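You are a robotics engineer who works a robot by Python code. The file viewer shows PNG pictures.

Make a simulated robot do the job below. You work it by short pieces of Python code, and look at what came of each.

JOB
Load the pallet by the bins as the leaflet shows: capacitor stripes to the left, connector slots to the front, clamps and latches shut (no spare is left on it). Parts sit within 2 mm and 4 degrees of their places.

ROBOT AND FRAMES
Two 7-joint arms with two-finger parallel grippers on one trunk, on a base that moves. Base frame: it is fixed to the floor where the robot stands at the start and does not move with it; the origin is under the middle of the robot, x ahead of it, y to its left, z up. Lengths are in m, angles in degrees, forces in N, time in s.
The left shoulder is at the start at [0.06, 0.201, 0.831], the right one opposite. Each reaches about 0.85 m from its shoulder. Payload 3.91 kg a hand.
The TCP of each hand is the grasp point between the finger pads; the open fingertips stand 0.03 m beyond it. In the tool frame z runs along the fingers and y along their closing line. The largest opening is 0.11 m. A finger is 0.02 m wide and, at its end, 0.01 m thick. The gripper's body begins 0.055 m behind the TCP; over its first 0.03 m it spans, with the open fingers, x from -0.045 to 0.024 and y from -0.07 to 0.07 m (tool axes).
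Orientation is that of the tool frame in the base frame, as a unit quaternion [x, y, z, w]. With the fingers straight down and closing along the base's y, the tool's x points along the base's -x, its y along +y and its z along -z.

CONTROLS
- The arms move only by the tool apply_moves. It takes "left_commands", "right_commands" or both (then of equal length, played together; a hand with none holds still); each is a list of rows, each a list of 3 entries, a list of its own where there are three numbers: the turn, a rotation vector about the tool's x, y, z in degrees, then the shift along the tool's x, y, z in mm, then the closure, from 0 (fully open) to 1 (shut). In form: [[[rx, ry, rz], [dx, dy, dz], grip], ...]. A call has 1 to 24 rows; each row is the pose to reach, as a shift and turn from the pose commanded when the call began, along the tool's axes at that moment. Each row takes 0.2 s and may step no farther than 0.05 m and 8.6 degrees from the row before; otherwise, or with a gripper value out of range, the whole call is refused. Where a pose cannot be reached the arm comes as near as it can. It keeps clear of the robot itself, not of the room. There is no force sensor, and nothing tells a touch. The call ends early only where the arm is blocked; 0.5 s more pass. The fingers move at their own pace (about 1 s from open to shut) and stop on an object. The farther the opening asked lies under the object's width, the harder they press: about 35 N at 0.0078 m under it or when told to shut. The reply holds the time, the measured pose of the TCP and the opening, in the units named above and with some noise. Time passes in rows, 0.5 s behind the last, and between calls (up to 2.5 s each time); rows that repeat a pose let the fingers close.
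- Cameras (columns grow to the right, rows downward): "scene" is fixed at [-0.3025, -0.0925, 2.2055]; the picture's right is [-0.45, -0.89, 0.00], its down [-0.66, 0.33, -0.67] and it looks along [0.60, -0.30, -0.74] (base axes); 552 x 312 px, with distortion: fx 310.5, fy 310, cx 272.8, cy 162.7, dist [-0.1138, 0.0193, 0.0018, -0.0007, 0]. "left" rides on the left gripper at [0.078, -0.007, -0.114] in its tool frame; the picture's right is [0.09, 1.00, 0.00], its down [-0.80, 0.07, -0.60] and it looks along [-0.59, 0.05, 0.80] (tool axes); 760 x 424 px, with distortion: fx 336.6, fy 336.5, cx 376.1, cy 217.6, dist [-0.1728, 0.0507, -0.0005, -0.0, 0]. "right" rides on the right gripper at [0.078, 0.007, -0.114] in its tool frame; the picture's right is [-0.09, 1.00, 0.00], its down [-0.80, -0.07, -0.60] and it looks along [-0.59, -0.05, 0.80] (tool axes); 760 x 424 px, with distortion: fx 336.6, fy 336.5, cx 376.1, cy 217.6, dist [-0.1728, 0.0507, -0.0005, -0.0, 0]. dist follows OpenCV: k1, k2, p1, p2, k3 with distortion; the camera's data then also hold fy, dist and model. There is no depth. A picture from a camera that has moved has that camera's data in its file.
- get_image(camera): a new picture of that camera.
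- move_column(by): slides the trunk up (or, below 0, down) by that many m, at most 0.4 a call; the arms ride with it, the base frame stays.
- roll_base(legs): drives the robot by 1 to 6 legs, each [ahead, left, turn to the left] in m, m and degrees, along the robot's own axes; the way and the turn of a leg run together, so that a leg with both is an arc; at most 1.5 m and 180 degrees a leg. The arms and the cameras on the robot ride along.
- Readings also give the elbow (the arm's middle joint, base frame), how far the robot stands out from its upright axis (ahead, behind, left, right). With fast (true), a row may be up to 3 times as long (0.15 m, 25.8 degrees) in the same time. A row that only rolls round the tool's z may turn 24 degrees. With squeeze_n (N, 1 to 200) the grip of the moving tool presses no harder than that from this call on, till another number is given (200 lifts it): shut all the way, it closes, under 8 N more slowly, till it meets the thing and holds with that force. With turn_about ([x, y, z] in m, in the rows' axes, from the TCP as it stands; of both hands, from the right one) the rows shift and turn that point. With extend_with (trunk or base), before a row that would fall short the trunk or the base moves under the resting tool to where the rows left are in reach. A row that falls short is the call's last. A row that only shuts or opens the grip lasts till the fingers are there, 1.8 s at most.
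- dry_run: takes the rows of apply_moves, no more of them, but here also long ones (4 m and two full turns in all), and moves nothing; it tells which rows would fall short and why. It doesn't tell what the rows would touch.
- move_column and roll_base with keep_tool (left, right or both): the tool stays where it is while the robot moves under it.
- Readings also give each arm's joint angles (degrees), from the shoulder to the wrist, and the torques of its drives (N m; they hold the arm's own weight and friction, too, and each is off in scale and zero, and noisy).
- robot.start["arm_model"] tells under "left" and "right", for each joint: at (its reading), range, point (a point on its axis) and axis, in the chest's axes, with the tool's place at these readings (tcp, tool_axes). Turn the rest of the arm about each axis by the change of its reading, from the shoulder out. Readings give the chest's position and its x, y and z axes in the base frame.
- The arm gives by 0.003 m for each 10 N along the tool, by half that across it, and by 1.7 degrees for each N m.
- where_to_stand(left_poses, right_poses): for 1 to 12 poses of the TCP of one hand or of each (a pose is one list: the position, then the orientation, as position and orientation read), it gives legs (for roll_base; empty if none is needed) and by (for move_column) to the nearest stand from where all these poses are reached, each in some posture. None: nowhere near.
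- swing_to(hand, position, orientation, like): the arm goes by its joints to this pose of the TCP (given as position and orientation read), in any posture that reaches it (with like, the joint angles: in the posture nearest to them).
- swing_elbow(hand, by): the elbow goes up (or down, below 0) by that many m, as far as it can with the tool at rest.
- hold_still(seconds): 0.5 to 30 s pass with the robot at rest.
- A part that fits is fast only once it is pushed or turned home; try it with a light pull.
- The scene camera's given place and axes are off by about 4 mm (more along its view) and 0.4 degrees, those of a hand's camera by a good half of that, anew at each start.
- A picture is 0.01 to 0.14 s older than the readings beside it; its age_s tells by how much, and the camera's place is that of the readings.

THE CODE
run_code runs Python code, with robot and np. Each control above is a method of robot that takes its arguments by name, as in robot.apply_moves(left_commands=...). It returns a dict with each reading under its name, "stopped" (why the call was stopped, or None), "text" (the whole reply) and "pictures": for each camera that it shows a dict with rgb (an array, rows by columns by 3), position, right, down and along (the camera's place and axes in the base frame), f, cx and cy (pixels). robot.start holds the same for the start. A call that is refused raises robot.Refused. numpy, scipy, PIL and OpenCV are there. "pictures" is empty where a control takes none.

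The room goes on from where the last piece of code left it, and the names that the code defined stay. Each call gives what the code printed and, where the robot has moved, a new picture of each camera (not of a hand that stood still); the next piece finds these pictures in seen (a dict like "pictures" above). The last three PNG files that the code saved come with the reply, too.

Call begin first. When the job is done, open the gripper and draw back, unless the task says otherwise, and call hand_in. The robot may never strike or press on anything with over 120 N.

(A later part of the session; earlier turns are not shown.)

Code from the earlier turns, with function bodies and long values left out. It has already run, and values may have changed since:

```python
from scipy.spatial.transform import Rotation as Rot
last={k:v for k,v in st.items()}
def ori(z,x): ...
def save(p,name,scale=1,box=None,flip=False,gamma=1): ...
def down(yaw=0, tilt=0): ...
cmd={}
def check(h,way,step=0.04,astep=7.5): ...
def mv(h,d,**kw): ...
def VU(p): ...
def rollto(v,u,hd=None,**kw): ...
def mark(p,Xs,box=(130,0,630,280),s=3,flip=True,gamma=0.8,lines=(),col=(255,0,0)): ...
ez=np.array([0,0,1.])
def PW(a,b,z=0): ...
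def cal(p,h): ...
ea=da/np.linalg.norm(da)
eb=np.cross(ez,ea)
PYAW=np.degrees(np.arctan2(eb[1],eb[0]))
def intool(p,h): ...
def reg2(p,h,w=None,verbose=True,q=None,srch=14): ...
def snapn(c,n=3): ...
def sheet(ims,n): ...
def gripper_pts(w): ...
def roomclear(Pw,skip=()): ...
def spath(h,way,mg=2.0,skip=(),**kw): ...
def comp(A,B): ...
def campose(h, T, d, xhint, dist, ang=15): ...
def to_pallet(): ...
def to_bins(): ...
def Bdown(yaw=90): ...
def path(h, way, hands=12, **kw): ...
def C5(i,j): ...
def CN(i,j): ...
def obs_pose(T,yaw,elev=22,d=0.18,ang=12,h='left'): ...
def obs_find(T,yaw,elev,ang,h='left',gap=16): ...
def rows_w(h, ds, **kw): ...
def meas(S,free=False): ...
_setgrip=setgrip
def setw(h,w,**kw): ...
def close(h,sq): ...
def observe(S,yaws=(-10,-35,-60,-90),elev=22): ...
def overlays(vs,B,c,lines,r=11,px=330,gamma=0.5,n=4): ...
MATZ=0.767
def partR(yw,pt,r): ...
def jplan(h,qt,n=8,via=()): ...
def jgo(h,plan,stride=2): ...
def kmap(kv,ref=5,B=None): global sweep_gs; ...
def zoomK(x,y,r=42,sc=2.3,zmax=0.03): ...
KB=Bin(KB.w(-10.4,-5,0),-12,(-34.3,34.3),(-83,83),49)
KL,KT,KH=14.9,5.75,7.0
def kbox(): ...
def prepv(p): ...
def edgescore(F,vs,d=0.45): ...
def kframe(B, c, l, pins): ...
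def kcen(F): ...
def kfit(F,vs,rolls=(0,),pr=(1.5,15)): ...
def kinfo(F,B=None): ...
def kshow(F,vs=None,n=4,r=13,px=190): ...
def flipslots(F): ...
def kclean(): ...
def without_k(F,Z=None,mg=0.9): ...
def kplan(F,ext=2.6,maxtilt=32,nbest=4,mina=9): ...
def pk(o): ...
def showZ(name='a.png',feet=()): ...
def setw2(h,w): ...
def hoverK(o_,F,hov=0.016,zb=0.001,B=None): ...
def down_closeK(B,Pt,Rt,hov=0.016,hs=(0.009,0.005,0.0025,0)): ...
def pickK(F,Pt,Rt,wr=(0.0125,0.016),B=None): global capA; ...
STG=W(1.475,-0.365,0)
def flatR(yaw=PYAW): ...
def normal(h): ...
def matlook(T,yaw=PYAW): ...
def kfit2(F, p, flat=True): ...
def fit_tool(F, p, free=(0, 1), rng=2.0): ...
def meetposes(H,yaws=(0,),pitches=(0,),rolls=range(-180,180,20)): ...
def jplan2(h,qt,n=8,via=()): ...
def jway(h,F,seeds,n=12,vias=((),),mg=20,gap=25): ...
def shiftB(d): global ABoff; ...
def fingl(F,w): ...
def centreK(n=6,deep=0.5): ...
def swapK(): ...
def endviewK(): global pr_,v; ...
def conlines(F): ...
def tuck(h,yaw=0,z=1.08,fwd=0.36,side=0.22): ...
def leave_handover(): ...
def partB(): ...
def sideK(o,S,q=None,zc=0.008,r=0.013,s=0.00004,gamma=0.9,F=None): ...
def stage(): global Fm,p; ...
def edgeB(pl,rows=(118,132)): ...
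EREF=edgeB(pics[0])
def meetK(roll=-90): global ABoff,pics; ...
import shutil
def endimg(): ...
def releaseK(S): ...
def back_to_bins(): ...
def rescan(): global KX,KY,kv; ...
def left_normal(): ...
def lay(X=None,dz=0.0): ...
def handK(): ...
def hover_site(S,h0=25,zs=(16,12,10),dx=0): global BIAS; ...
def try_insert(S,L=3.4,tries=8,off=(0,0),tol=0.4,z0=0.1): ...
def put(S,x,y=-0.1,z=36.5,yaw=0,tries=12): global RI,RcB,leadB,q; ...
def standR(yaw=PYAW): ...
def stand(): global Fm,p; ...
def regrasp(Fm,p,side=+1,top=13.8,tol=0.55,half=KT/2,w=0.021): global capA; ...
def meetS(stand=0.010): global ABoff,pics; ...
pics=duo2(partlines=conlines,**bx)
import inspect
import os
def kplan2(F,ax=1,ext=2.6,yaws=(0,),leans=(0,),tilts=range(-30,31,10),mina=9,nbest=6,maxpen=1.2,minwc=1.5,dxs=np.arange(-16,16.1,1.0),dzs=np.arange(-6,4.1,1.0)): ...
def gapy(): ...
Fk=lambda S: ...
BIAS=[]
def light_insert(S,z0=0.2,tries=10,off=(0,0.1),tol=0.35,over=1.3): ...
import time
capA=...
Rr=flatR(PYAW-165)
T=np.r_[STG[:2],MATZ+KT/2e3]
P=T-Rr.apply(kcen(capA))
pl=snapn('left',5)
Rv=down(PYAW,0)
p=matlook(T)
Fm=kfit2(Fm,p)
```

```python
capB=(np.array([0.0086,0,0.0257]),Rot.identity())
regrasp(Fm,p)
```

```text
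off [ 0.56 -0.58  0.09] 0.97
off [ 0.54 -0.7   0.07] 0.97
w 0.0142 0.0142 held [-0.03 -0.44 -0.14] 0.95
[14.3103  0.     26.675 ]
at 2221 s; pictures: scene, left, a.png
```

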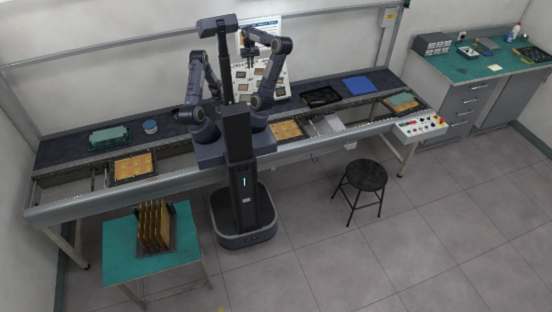

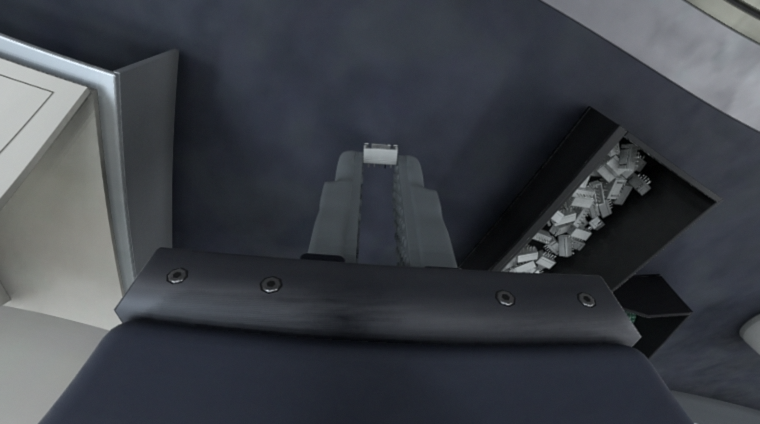

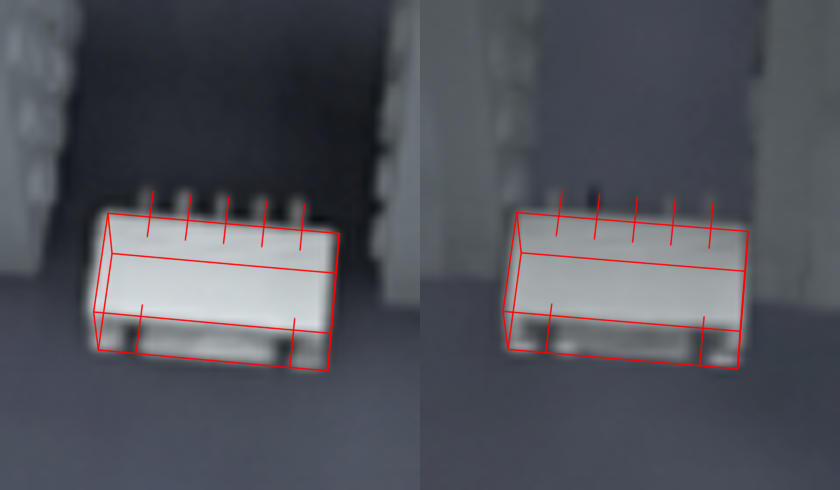

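```python
meetK();u,c=edgeB(pics[0]);xk=9.75+(u-EREF[0])/2.5;print('x',round(xk,2),c);shutil.copy('a.png','b.png')
if 8.8<xk<10.6 and c>15 and swapK(): endviewK()
```

```text
x 1.08 33 fit [-0.72  0.9  -0.44] 0.74
x 0.67 30 fit [-0.78  0.89 -0.32] 0.75
x 0.27 30 fit [-0.74  0.04 -0.69] 0.73
x 9.77 32.30258928571429
right 0.0049
0.0049
at 2248 s; pictures: scene, right, left, b.png, a.png
```

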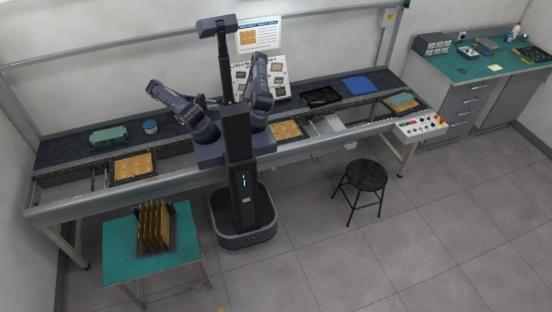

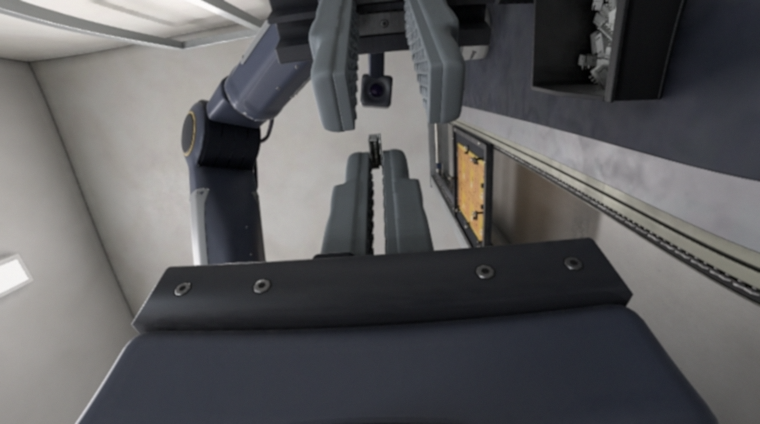

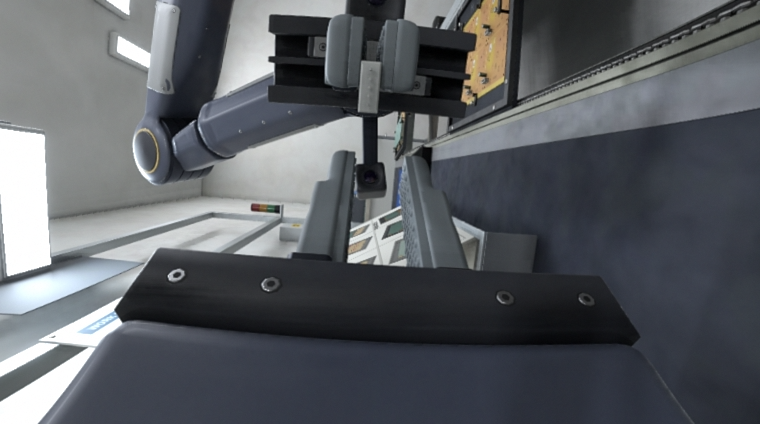

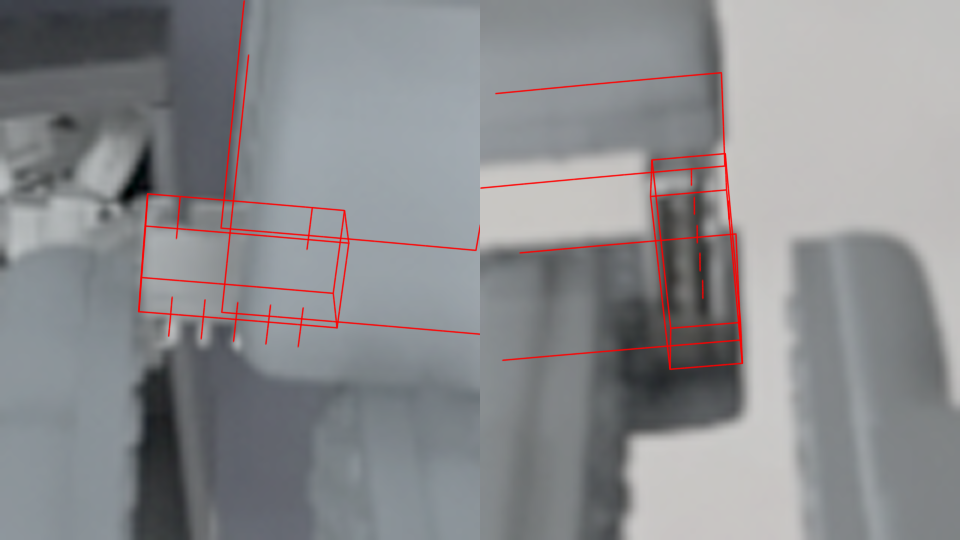

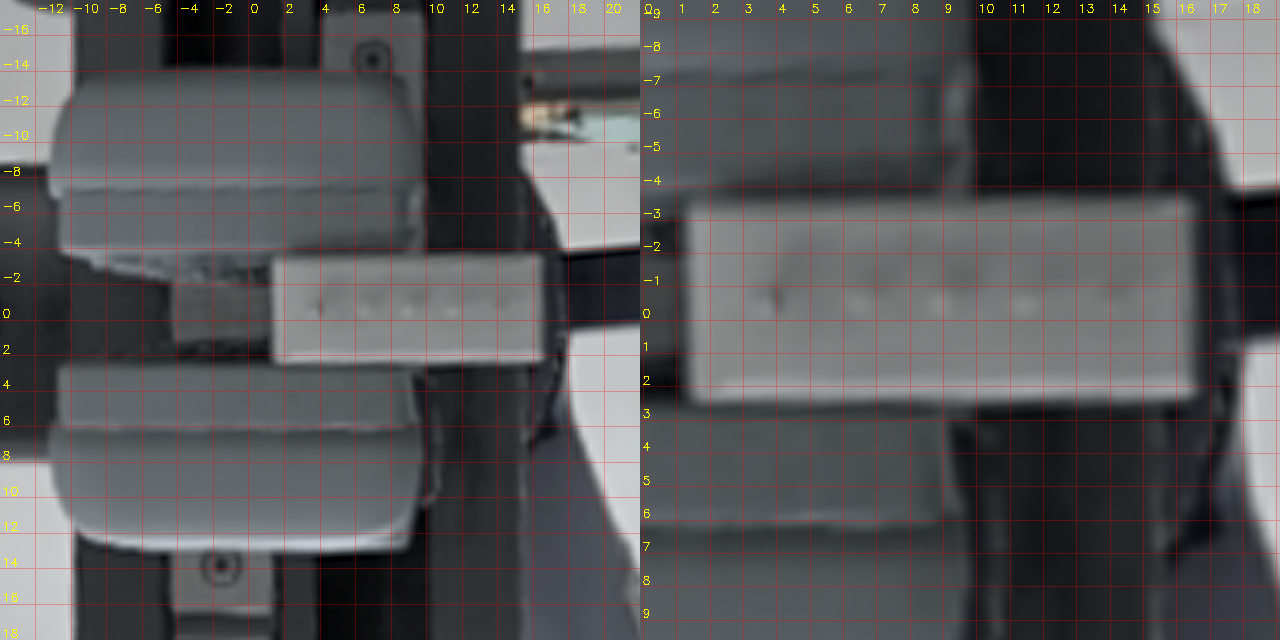

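```python
S=CN(0,1);leadB=np.array([9.82,-0.1,36.3])*1e-3;RcB=Rot.identity();RI=Bdown(90)
print(close('right',26))
leave_handover();print(last['right_width']);to_pallet()
hover_site(S,zs=(16,12,9,6,3),dx=-1.2)
print(observe(S,yaws=(0,)))
o=cal(snapn('left',10),'left');e,Rm,q=meas(S,True);print(e,q['nreg'])
save(np.hstack([sideK(o,S,zc=0.006,r=0.012,s=0.000035,q=q_,gamma=0.7) for q_ in (q,None)]),'a.png')
```

```text
0.0049
0.0049
arrive [ 1.06  0.79 24.19] [ 0.07 -0.03  0.07] 70
[-0.95  0.03  3.12] [-0.14 -0.03 -0.05] 65
0 ['left hand would fall short: row 6, 7 (row 6: the arm would meet the other arm; short by 0.019 m and 0.0 degree', 'left hand would fall short: row 6, 7, 8 (row 6: the arm would meet the other arm; sh
None
[-0.7406  0.1585  2.9795] 64
at 2280 s; pictures: scene, right, left, a.png
```

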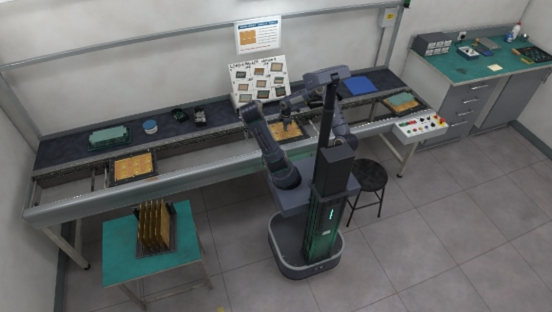

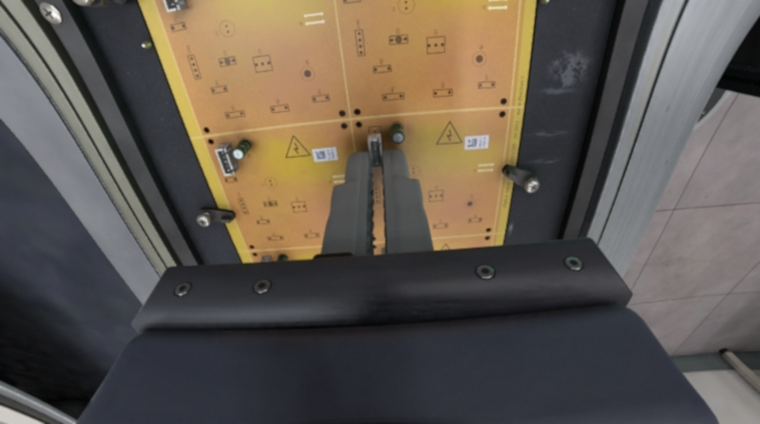

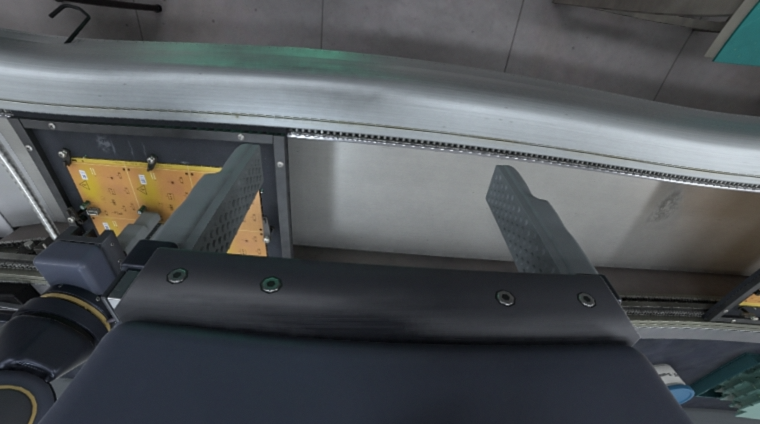

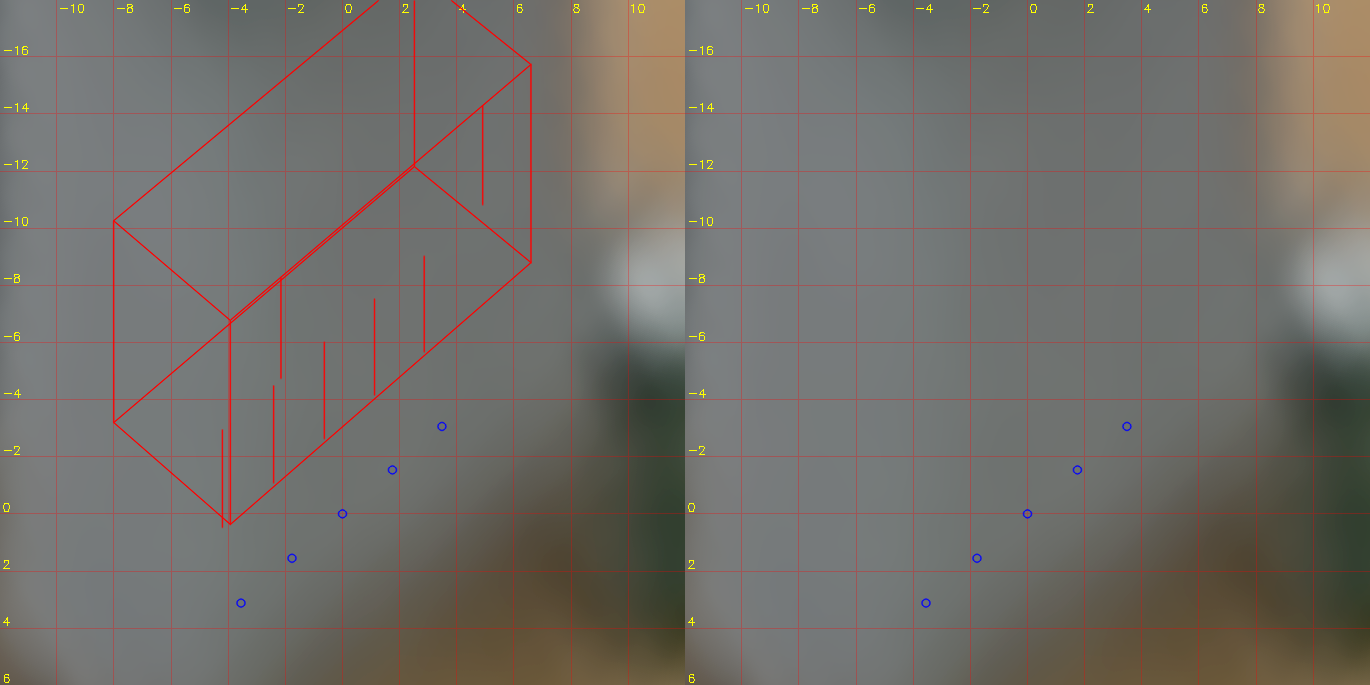

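```python
print(observe(S,yaws=(-35,)))
d=obs_find(S+0.003*ez,-5,22,14);print(d)
spath('left',[obs_pose(S+0.003*ez,-35,24,d+0.05,14),obs_pose(S+0.003*ez,-20,24,d+0.05,14),obs_pose(S+0.003*ez,-5,23,d+0.04,14),obs_pose(S+0.003*ez,-5,22,d+0.012,14)],mg=5,step=0.02)
o=cal(snapn('left',10),'left');e,Rm,q=meas(S,True);print(e,q['nreg'])
save(np.hstack([sideK(o,S,zc=0.006,r=0.012,s=0.000035,q=q_,gamma=0.7) for q_ in (q,None)]),'a.png')
```

```text
(np.int64(-35), np.float64(0.21500000000000005))
0.20500000000000004
[0.1001 0.1551 2.9311] 63
at 2288 s; pictures: scene, left, a.png
```

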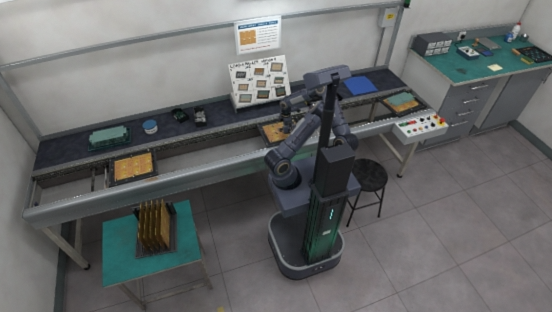

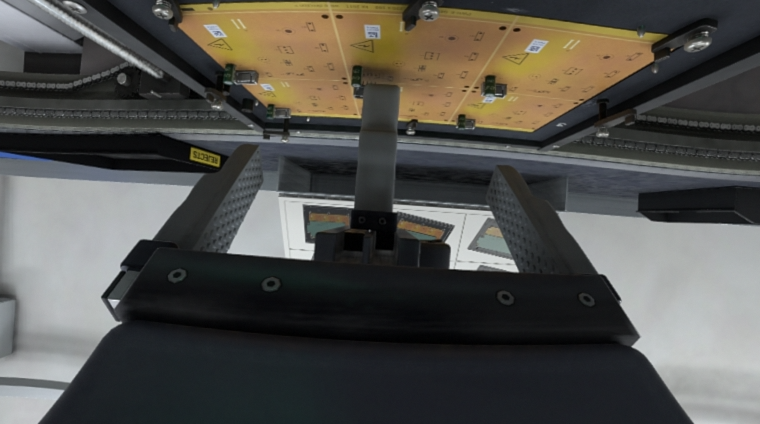

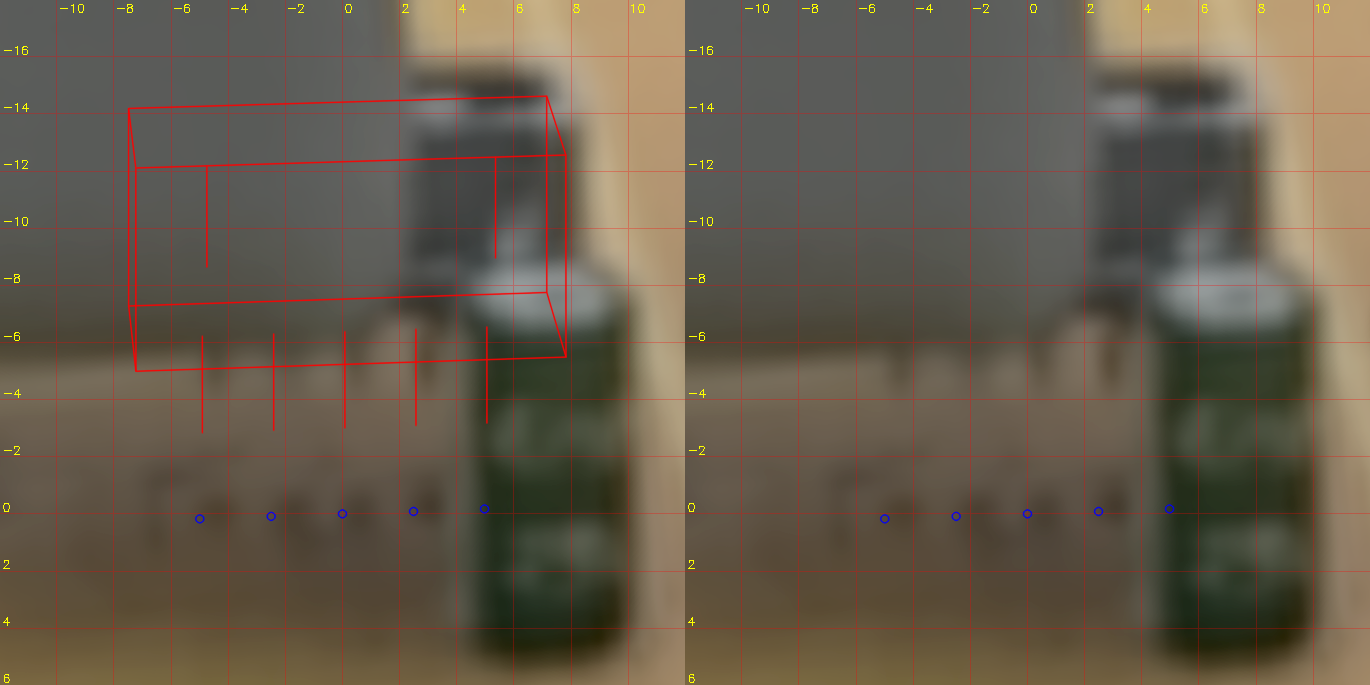

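```python
leadB=np.array([9.64,-0.1,35.25])*1e-3;BIAS=BIAS[-1:]
e,q=light_insert(S,z0=0.0,tries=6,off=(0,0.15))
o=cal(snapn('left',10),'left');e2,Rm,q=meas(S);print(e2)
save(np.hstack([sideK(o,S,zc=0.006,r=0.012,s=0.000035,q=q_,gamma=0.7) for q_ in (q,None)]),'a.png')
```

```text
from [0.02 0.16 1.16] down [-1.03  0.33 -0.49] 61
from [0.16 0.23 0.49] down [ 0.18  0.21 -1.37] 59
[ 0.1864  0.2118 -1.3625]
at 2297 s; pictures: scene, right, a.png
```

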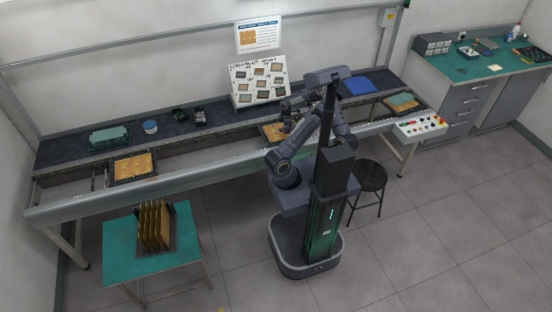

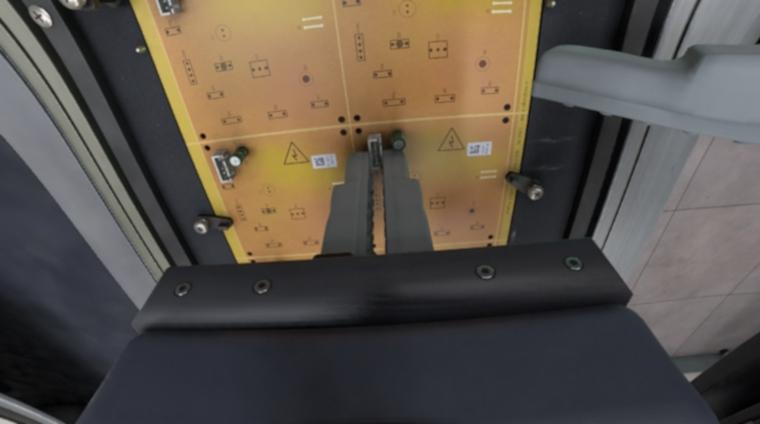

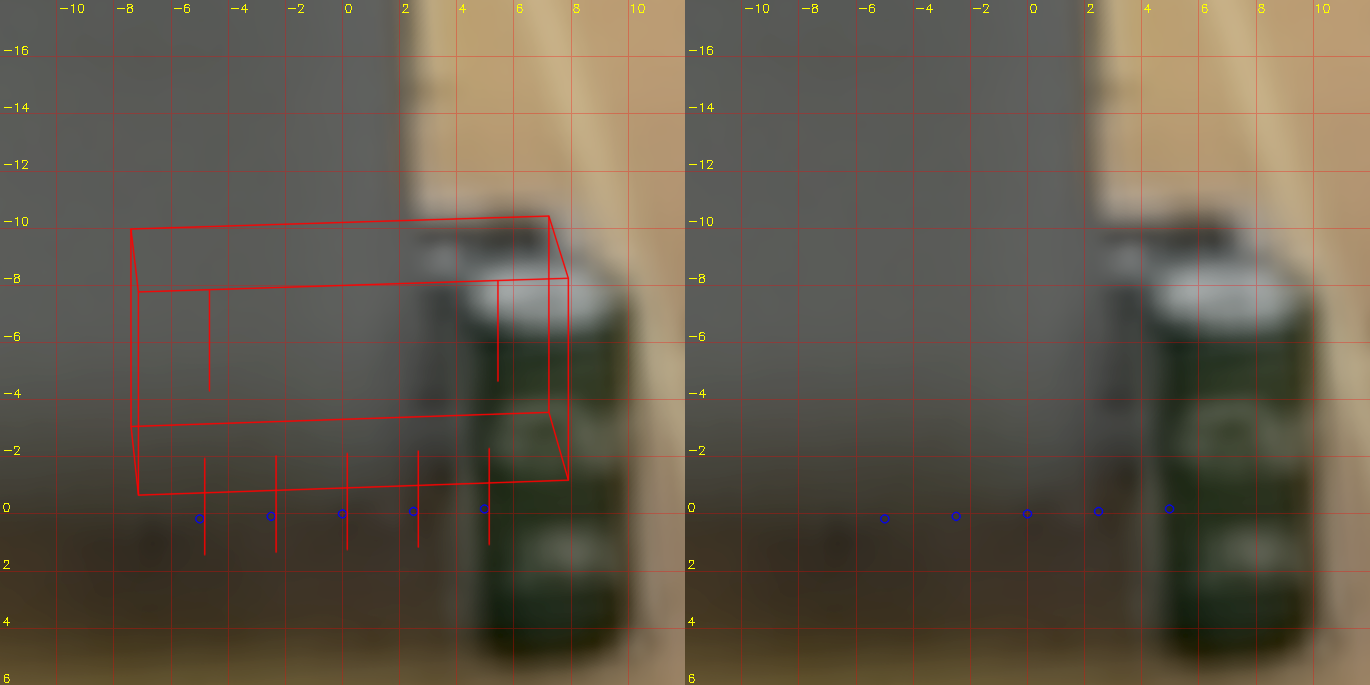

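```python
zp=e2[2]
for dz in(-1.0,-1.0,-0.8):
    rows_w('right',[[0,0,dz]]);e,Rm,q=meas(S);print(e.round(2))
    if e[2]<-3.4 or e[2]>zp-0.25: break
    zp=e[2]
o=cal(snapn('left',10),'left');A=sideK(o,S,zc=0.006,r=0.012,s=0.00005,q=q,gamma=0.7)
if e[2]<-2.9:
    print(_setgrip('right',w=0.0095,squeeze_n=30))
    rows_w('right',[[-0.8,0,1.5],[-1,0,5],[-1.2,0,10],[-1.5,0,17],[-1.5,0,32]])
    e,Rm,q=meas(S);F=(S+KH*1e-3*ez,ori(-ez,ea));o=cal(snapn('left',10),'left')
    save(np.hstack([overlays([q],KB,KB.c(S+0.004*ez-0.004*eb),L,r=15,px=420,gamma=0.8,n=1) for L in(conlines(F),[])]),'b.png')
    A=np.hstack([A]+[sideK(o,S,zc=0.006,r=0.012,s=0.00005,F=F_,gamma=0.7) for F_ in (F,None)])
save(A,'a.png')
```

```text
[ 0.16  0.15 -2.09]
[-0.41  0.33 -3.21]
[-0.41  0.32 -3.44]
0.0097
at 2301 s; pictures: scene, right, b.png, a.png
```

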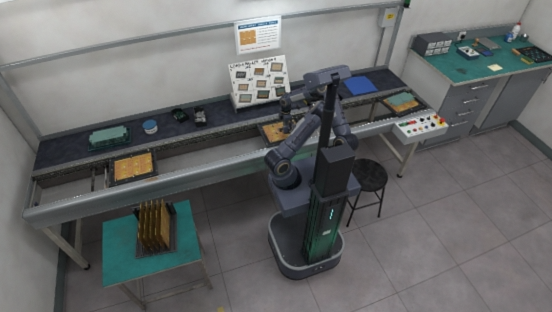

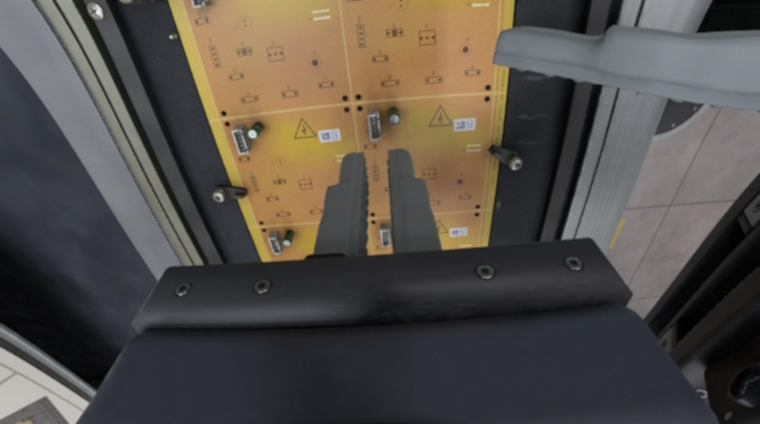

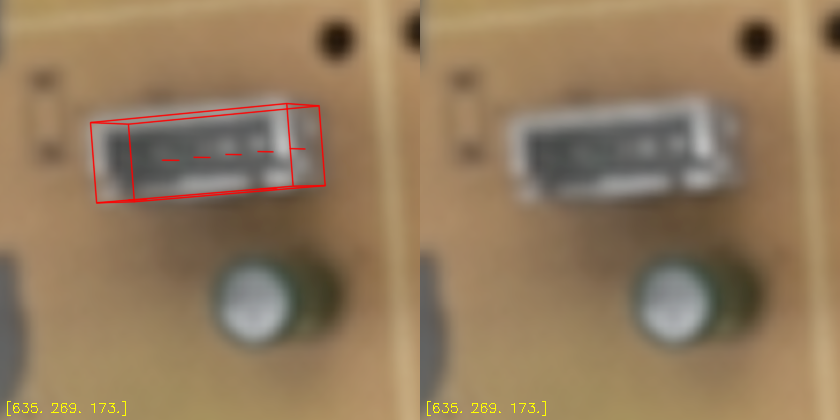

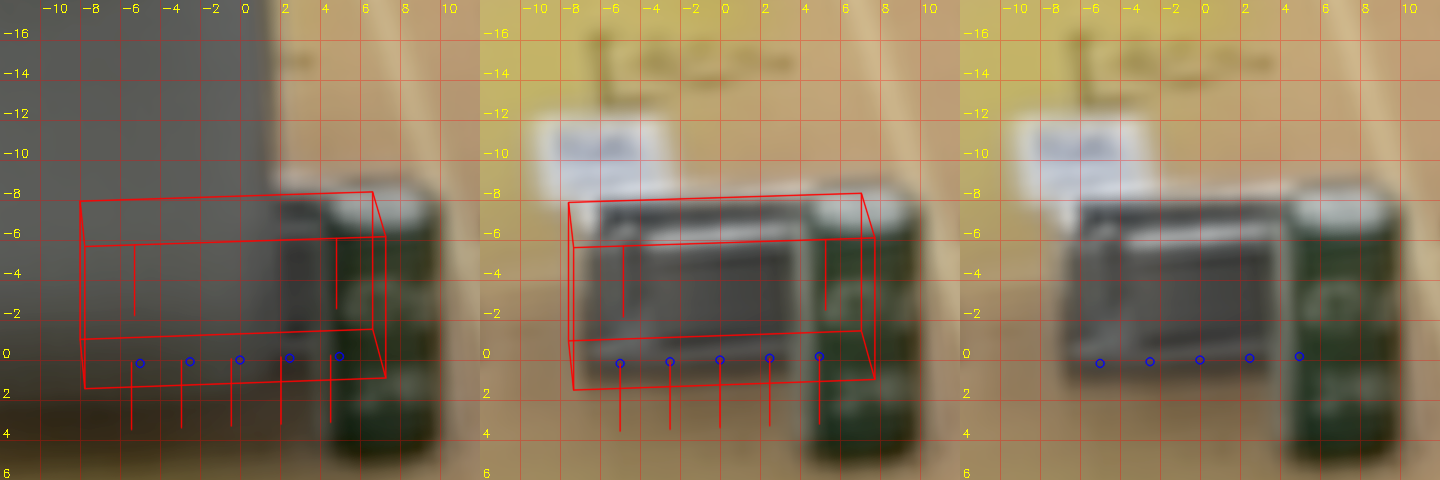

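```python
mv('right',[0,0,0.05]+0.03*ea);mv('right',0.10*ea+[0,0,0.06])
o=cal(snapn('left',10),'left')
Fk=lambda S:(S+KH*1e-3*ez,ori(-ez,ea))
ims=[]
for j in(0,1):
    for i in(-1,0,1): ims.append(sideK(o,CN(i,j)+0.002*ea,zc=0.004,r=0.015,s=0.00007,gamma=0.7))
save(sheet(ims,3),'a.png')
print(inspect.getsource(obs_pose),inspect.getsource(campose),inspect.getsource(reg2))
```

```text
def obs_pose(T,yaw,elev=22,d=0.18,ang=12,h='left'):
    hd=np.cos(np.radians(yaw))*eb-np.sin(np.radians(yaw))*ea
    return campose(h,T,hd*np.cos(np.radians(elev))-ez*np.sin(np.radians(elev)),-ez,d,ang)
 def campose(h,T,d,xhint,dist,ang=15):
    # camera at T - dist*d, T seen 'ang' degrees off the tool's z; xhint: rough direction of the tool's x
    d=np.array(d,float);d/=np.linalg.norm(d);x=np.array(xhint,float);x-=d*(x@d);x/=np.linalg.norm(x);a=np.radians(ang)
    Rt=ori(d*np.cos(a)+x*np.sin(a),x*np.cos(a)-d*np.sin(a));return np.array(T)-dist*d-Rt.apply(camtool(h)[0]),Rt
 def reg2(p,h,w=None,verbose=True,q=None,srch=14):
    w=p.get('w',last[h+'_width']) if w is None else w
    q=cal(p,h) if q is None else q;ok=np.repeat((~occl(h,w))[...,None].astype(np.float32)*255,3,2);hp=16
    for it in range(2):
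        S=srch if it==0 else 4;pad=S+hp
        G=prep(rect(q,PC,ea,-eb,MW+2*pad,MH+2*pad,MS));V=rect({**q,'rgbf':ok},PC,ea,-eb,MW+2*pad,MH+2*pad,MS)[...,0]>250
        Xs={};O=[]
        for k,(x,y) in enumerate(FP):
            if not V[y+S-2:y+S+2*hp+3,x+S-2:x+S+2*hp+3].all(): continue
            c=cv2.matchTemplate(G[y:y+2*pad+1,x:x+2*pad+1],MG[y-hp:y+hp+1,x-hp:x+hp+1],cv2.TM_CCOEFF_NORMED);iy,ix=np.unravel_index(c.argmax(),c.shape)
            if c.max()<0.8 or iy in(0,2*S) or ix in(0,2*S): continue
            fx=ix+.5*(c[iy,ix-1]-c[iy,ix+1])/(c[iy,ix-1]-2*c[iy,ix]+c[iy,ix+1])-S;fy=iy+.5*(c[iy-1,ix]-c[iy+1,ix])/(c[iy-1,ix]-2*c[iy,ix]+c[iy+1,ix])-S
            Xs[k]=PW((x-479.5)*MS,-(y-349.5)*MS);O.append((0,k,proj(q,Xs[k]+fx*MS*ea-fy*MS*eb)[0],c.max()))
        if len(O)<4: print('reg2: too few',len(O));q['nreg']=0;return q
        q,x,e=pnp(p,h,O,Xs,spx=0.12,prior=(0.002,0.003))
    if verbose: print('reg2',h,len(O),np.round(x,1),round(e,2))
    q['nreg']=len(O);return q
at 2303 s; pictures: scene, right, a.png
```

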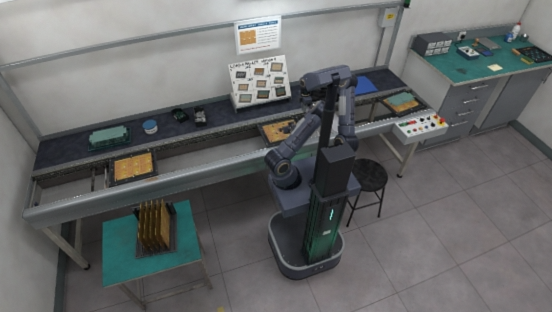

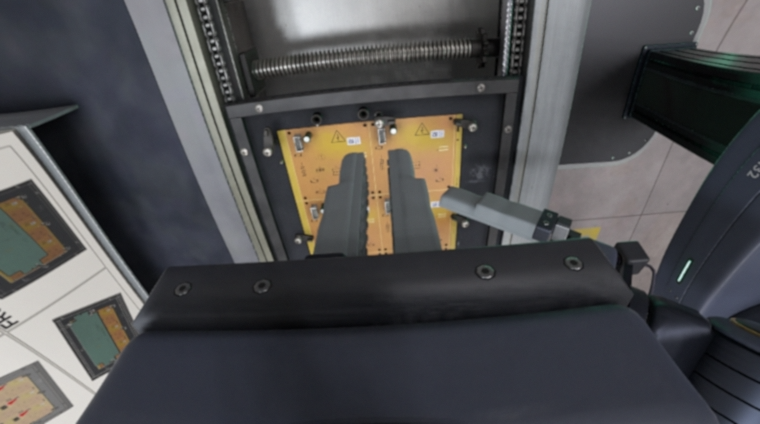

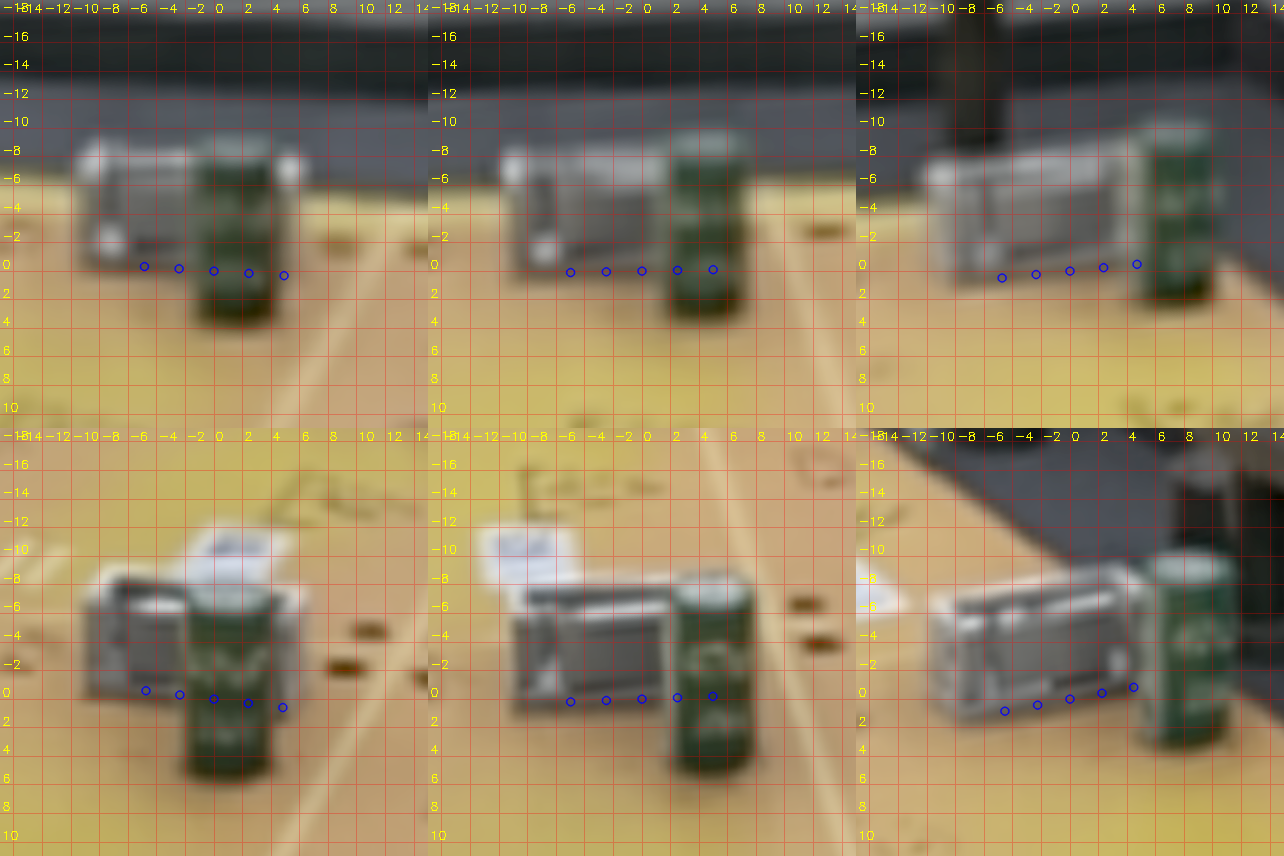

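```python
mv('right',0.10*ea+[0,0,0.03])
Tm=PW(0.0,0.017,0.005)
spath('left',[obs_pose(Tm,-10,28,0.28,14),obs_pose(Tm,-35,28,0.28,14),obs_pose(Tm,-60,28,0.27,14),obs_pose(Tm,-88,26,0.25,14)],mg=5,step=0.03)
o=cal(snapn('left',10),'left')
ims=[]
for j in(0,1):
    for i in(-1,0,1): ims.append(sideK(o,C5(i,j)+0.004*eb,zc=0.005,r=0.013,s=0.00006,gamma=0.7))
save(sheet(ims,3),'a.png')
```

```text
at 2307 s; pictures: scene, right, left, a.png
```

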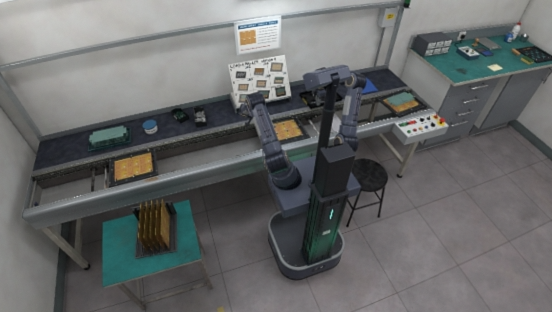

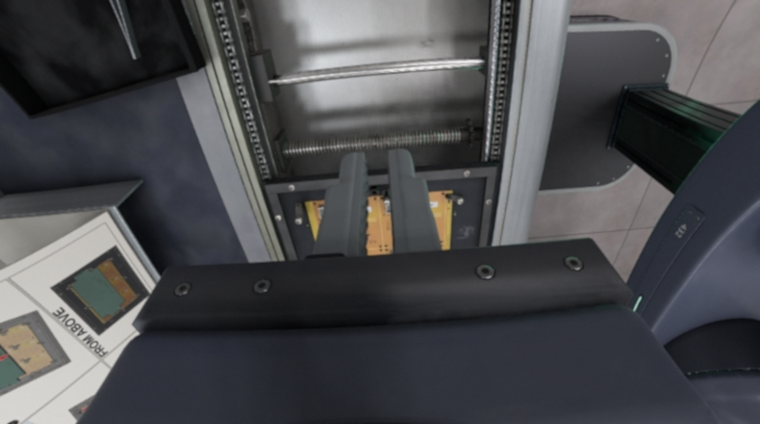

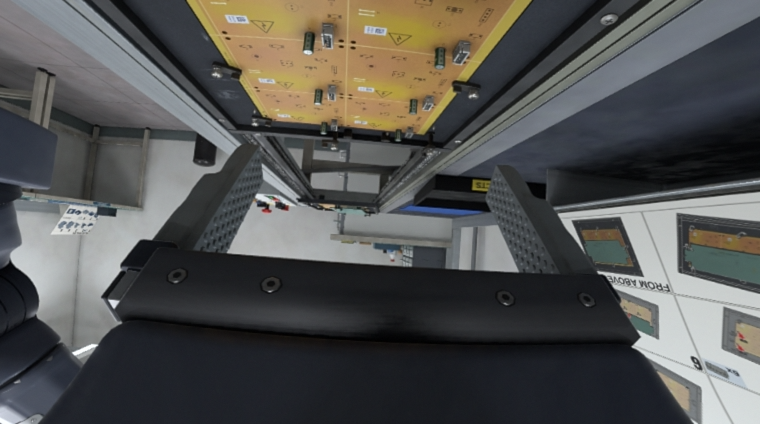

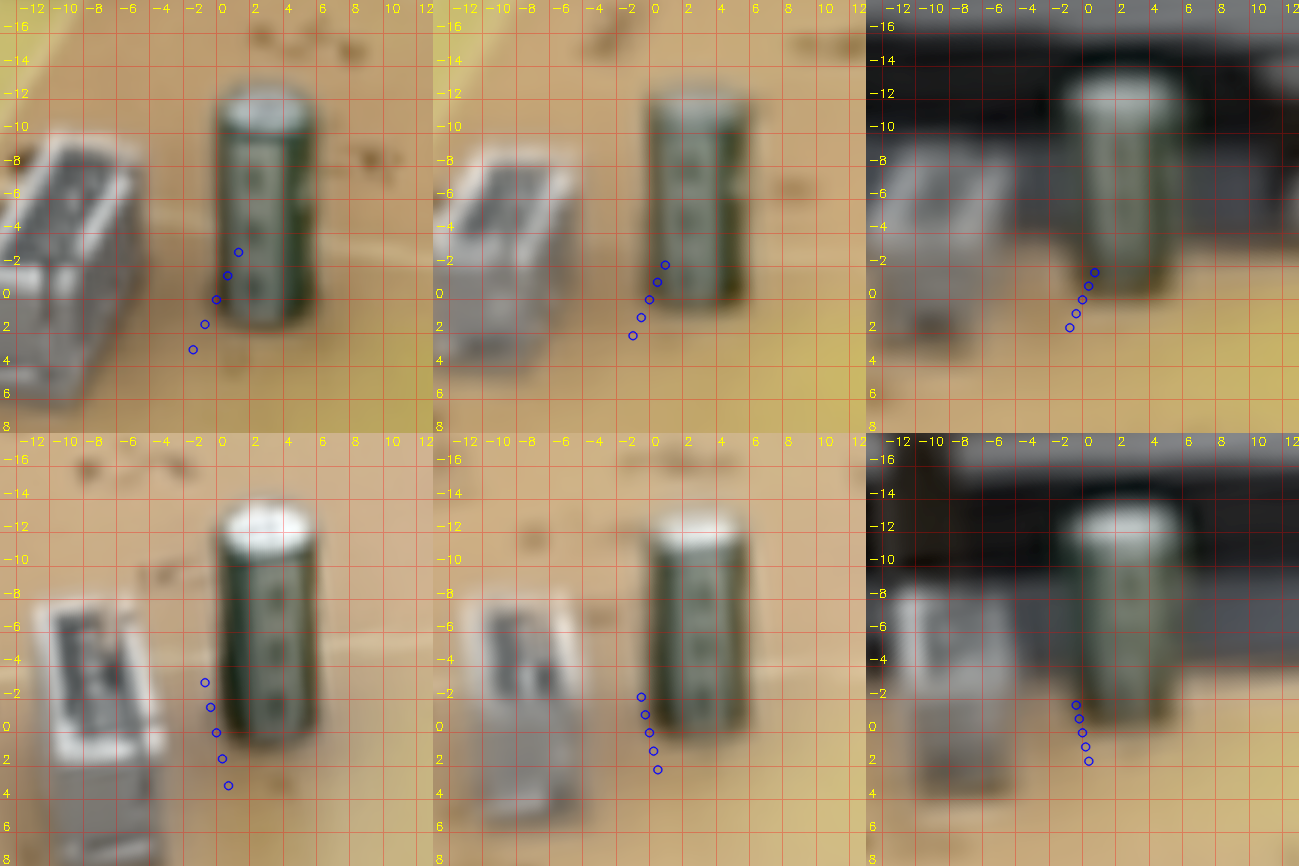

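```python
P,Rr=cmd['left'];spath('left',[(P-Rr.apply([0,0,0.03])+[0,0,0.06],Rr)])
tuck('left');tuck('right');print(normal('left'),normal('right'))
import glob;print([(f,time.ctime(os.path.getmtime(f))[11:19]) for f in sorted(glob.glob('*'),key=os.path.getmtime)][:80])
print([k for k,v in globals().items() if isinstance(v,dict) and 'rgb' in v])
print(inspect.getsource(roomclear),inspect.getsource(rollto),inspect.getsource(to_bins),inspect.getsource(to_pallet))
```

```text
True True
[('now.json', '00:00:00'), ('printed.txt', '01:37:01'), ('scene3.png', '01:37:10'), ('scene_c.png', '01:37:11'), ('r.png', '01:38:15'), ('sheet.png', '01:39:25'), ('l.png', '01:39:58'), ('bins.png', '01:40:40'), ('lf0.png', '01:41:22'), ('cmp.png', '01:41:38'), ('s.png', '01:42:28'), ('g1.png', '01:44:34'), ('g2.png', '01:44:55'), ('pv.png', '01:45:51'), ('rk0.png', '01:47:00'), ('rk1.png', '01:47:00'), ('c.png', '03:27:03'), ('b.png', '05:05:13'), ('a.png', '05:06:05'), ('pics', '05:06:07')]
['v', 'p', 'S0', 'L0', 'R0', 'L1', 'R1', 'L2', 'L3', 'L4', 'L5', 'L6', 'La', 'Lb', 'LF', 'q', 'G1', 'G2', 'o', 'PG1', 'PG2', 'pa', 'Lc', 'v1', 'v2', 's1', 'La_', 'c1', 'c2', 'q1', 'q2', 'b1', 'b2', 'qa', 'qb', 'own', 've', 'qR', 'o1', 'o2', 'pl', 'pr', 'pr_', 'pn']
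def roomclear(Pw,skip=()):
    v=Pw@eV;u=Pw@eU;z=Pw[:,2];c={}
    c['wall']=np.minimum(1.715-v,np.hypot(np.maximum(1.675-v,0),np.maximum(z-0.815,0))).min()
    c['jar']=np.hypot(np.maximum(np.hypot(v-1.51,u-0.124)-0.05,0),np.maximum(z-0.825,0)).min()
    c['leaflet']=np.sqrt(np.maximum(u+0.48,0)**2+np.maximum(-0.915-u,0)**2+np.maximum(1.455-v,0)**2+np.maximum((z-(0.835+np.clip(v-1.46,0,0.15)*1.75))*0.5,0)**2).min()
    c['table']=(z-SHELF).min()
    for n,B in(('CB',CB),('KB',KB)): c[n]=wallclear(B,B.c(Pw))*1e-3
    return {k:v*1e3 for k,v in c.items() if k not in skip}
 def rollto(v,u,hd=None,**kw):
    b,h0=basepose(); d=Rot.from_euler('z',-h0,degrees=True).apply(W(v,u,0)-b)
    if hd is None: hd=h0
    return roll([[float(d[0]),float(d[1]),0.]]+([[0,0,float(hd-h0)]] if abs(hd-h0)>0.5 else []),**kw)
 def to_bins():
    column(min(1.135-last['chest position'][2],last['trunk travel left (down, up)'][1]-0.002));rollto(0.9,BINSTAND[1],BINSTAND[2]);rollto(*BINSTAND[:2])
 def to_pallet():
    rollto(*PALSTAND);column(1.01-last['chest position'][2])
at 2319 s; pictures: scene, right, left
```

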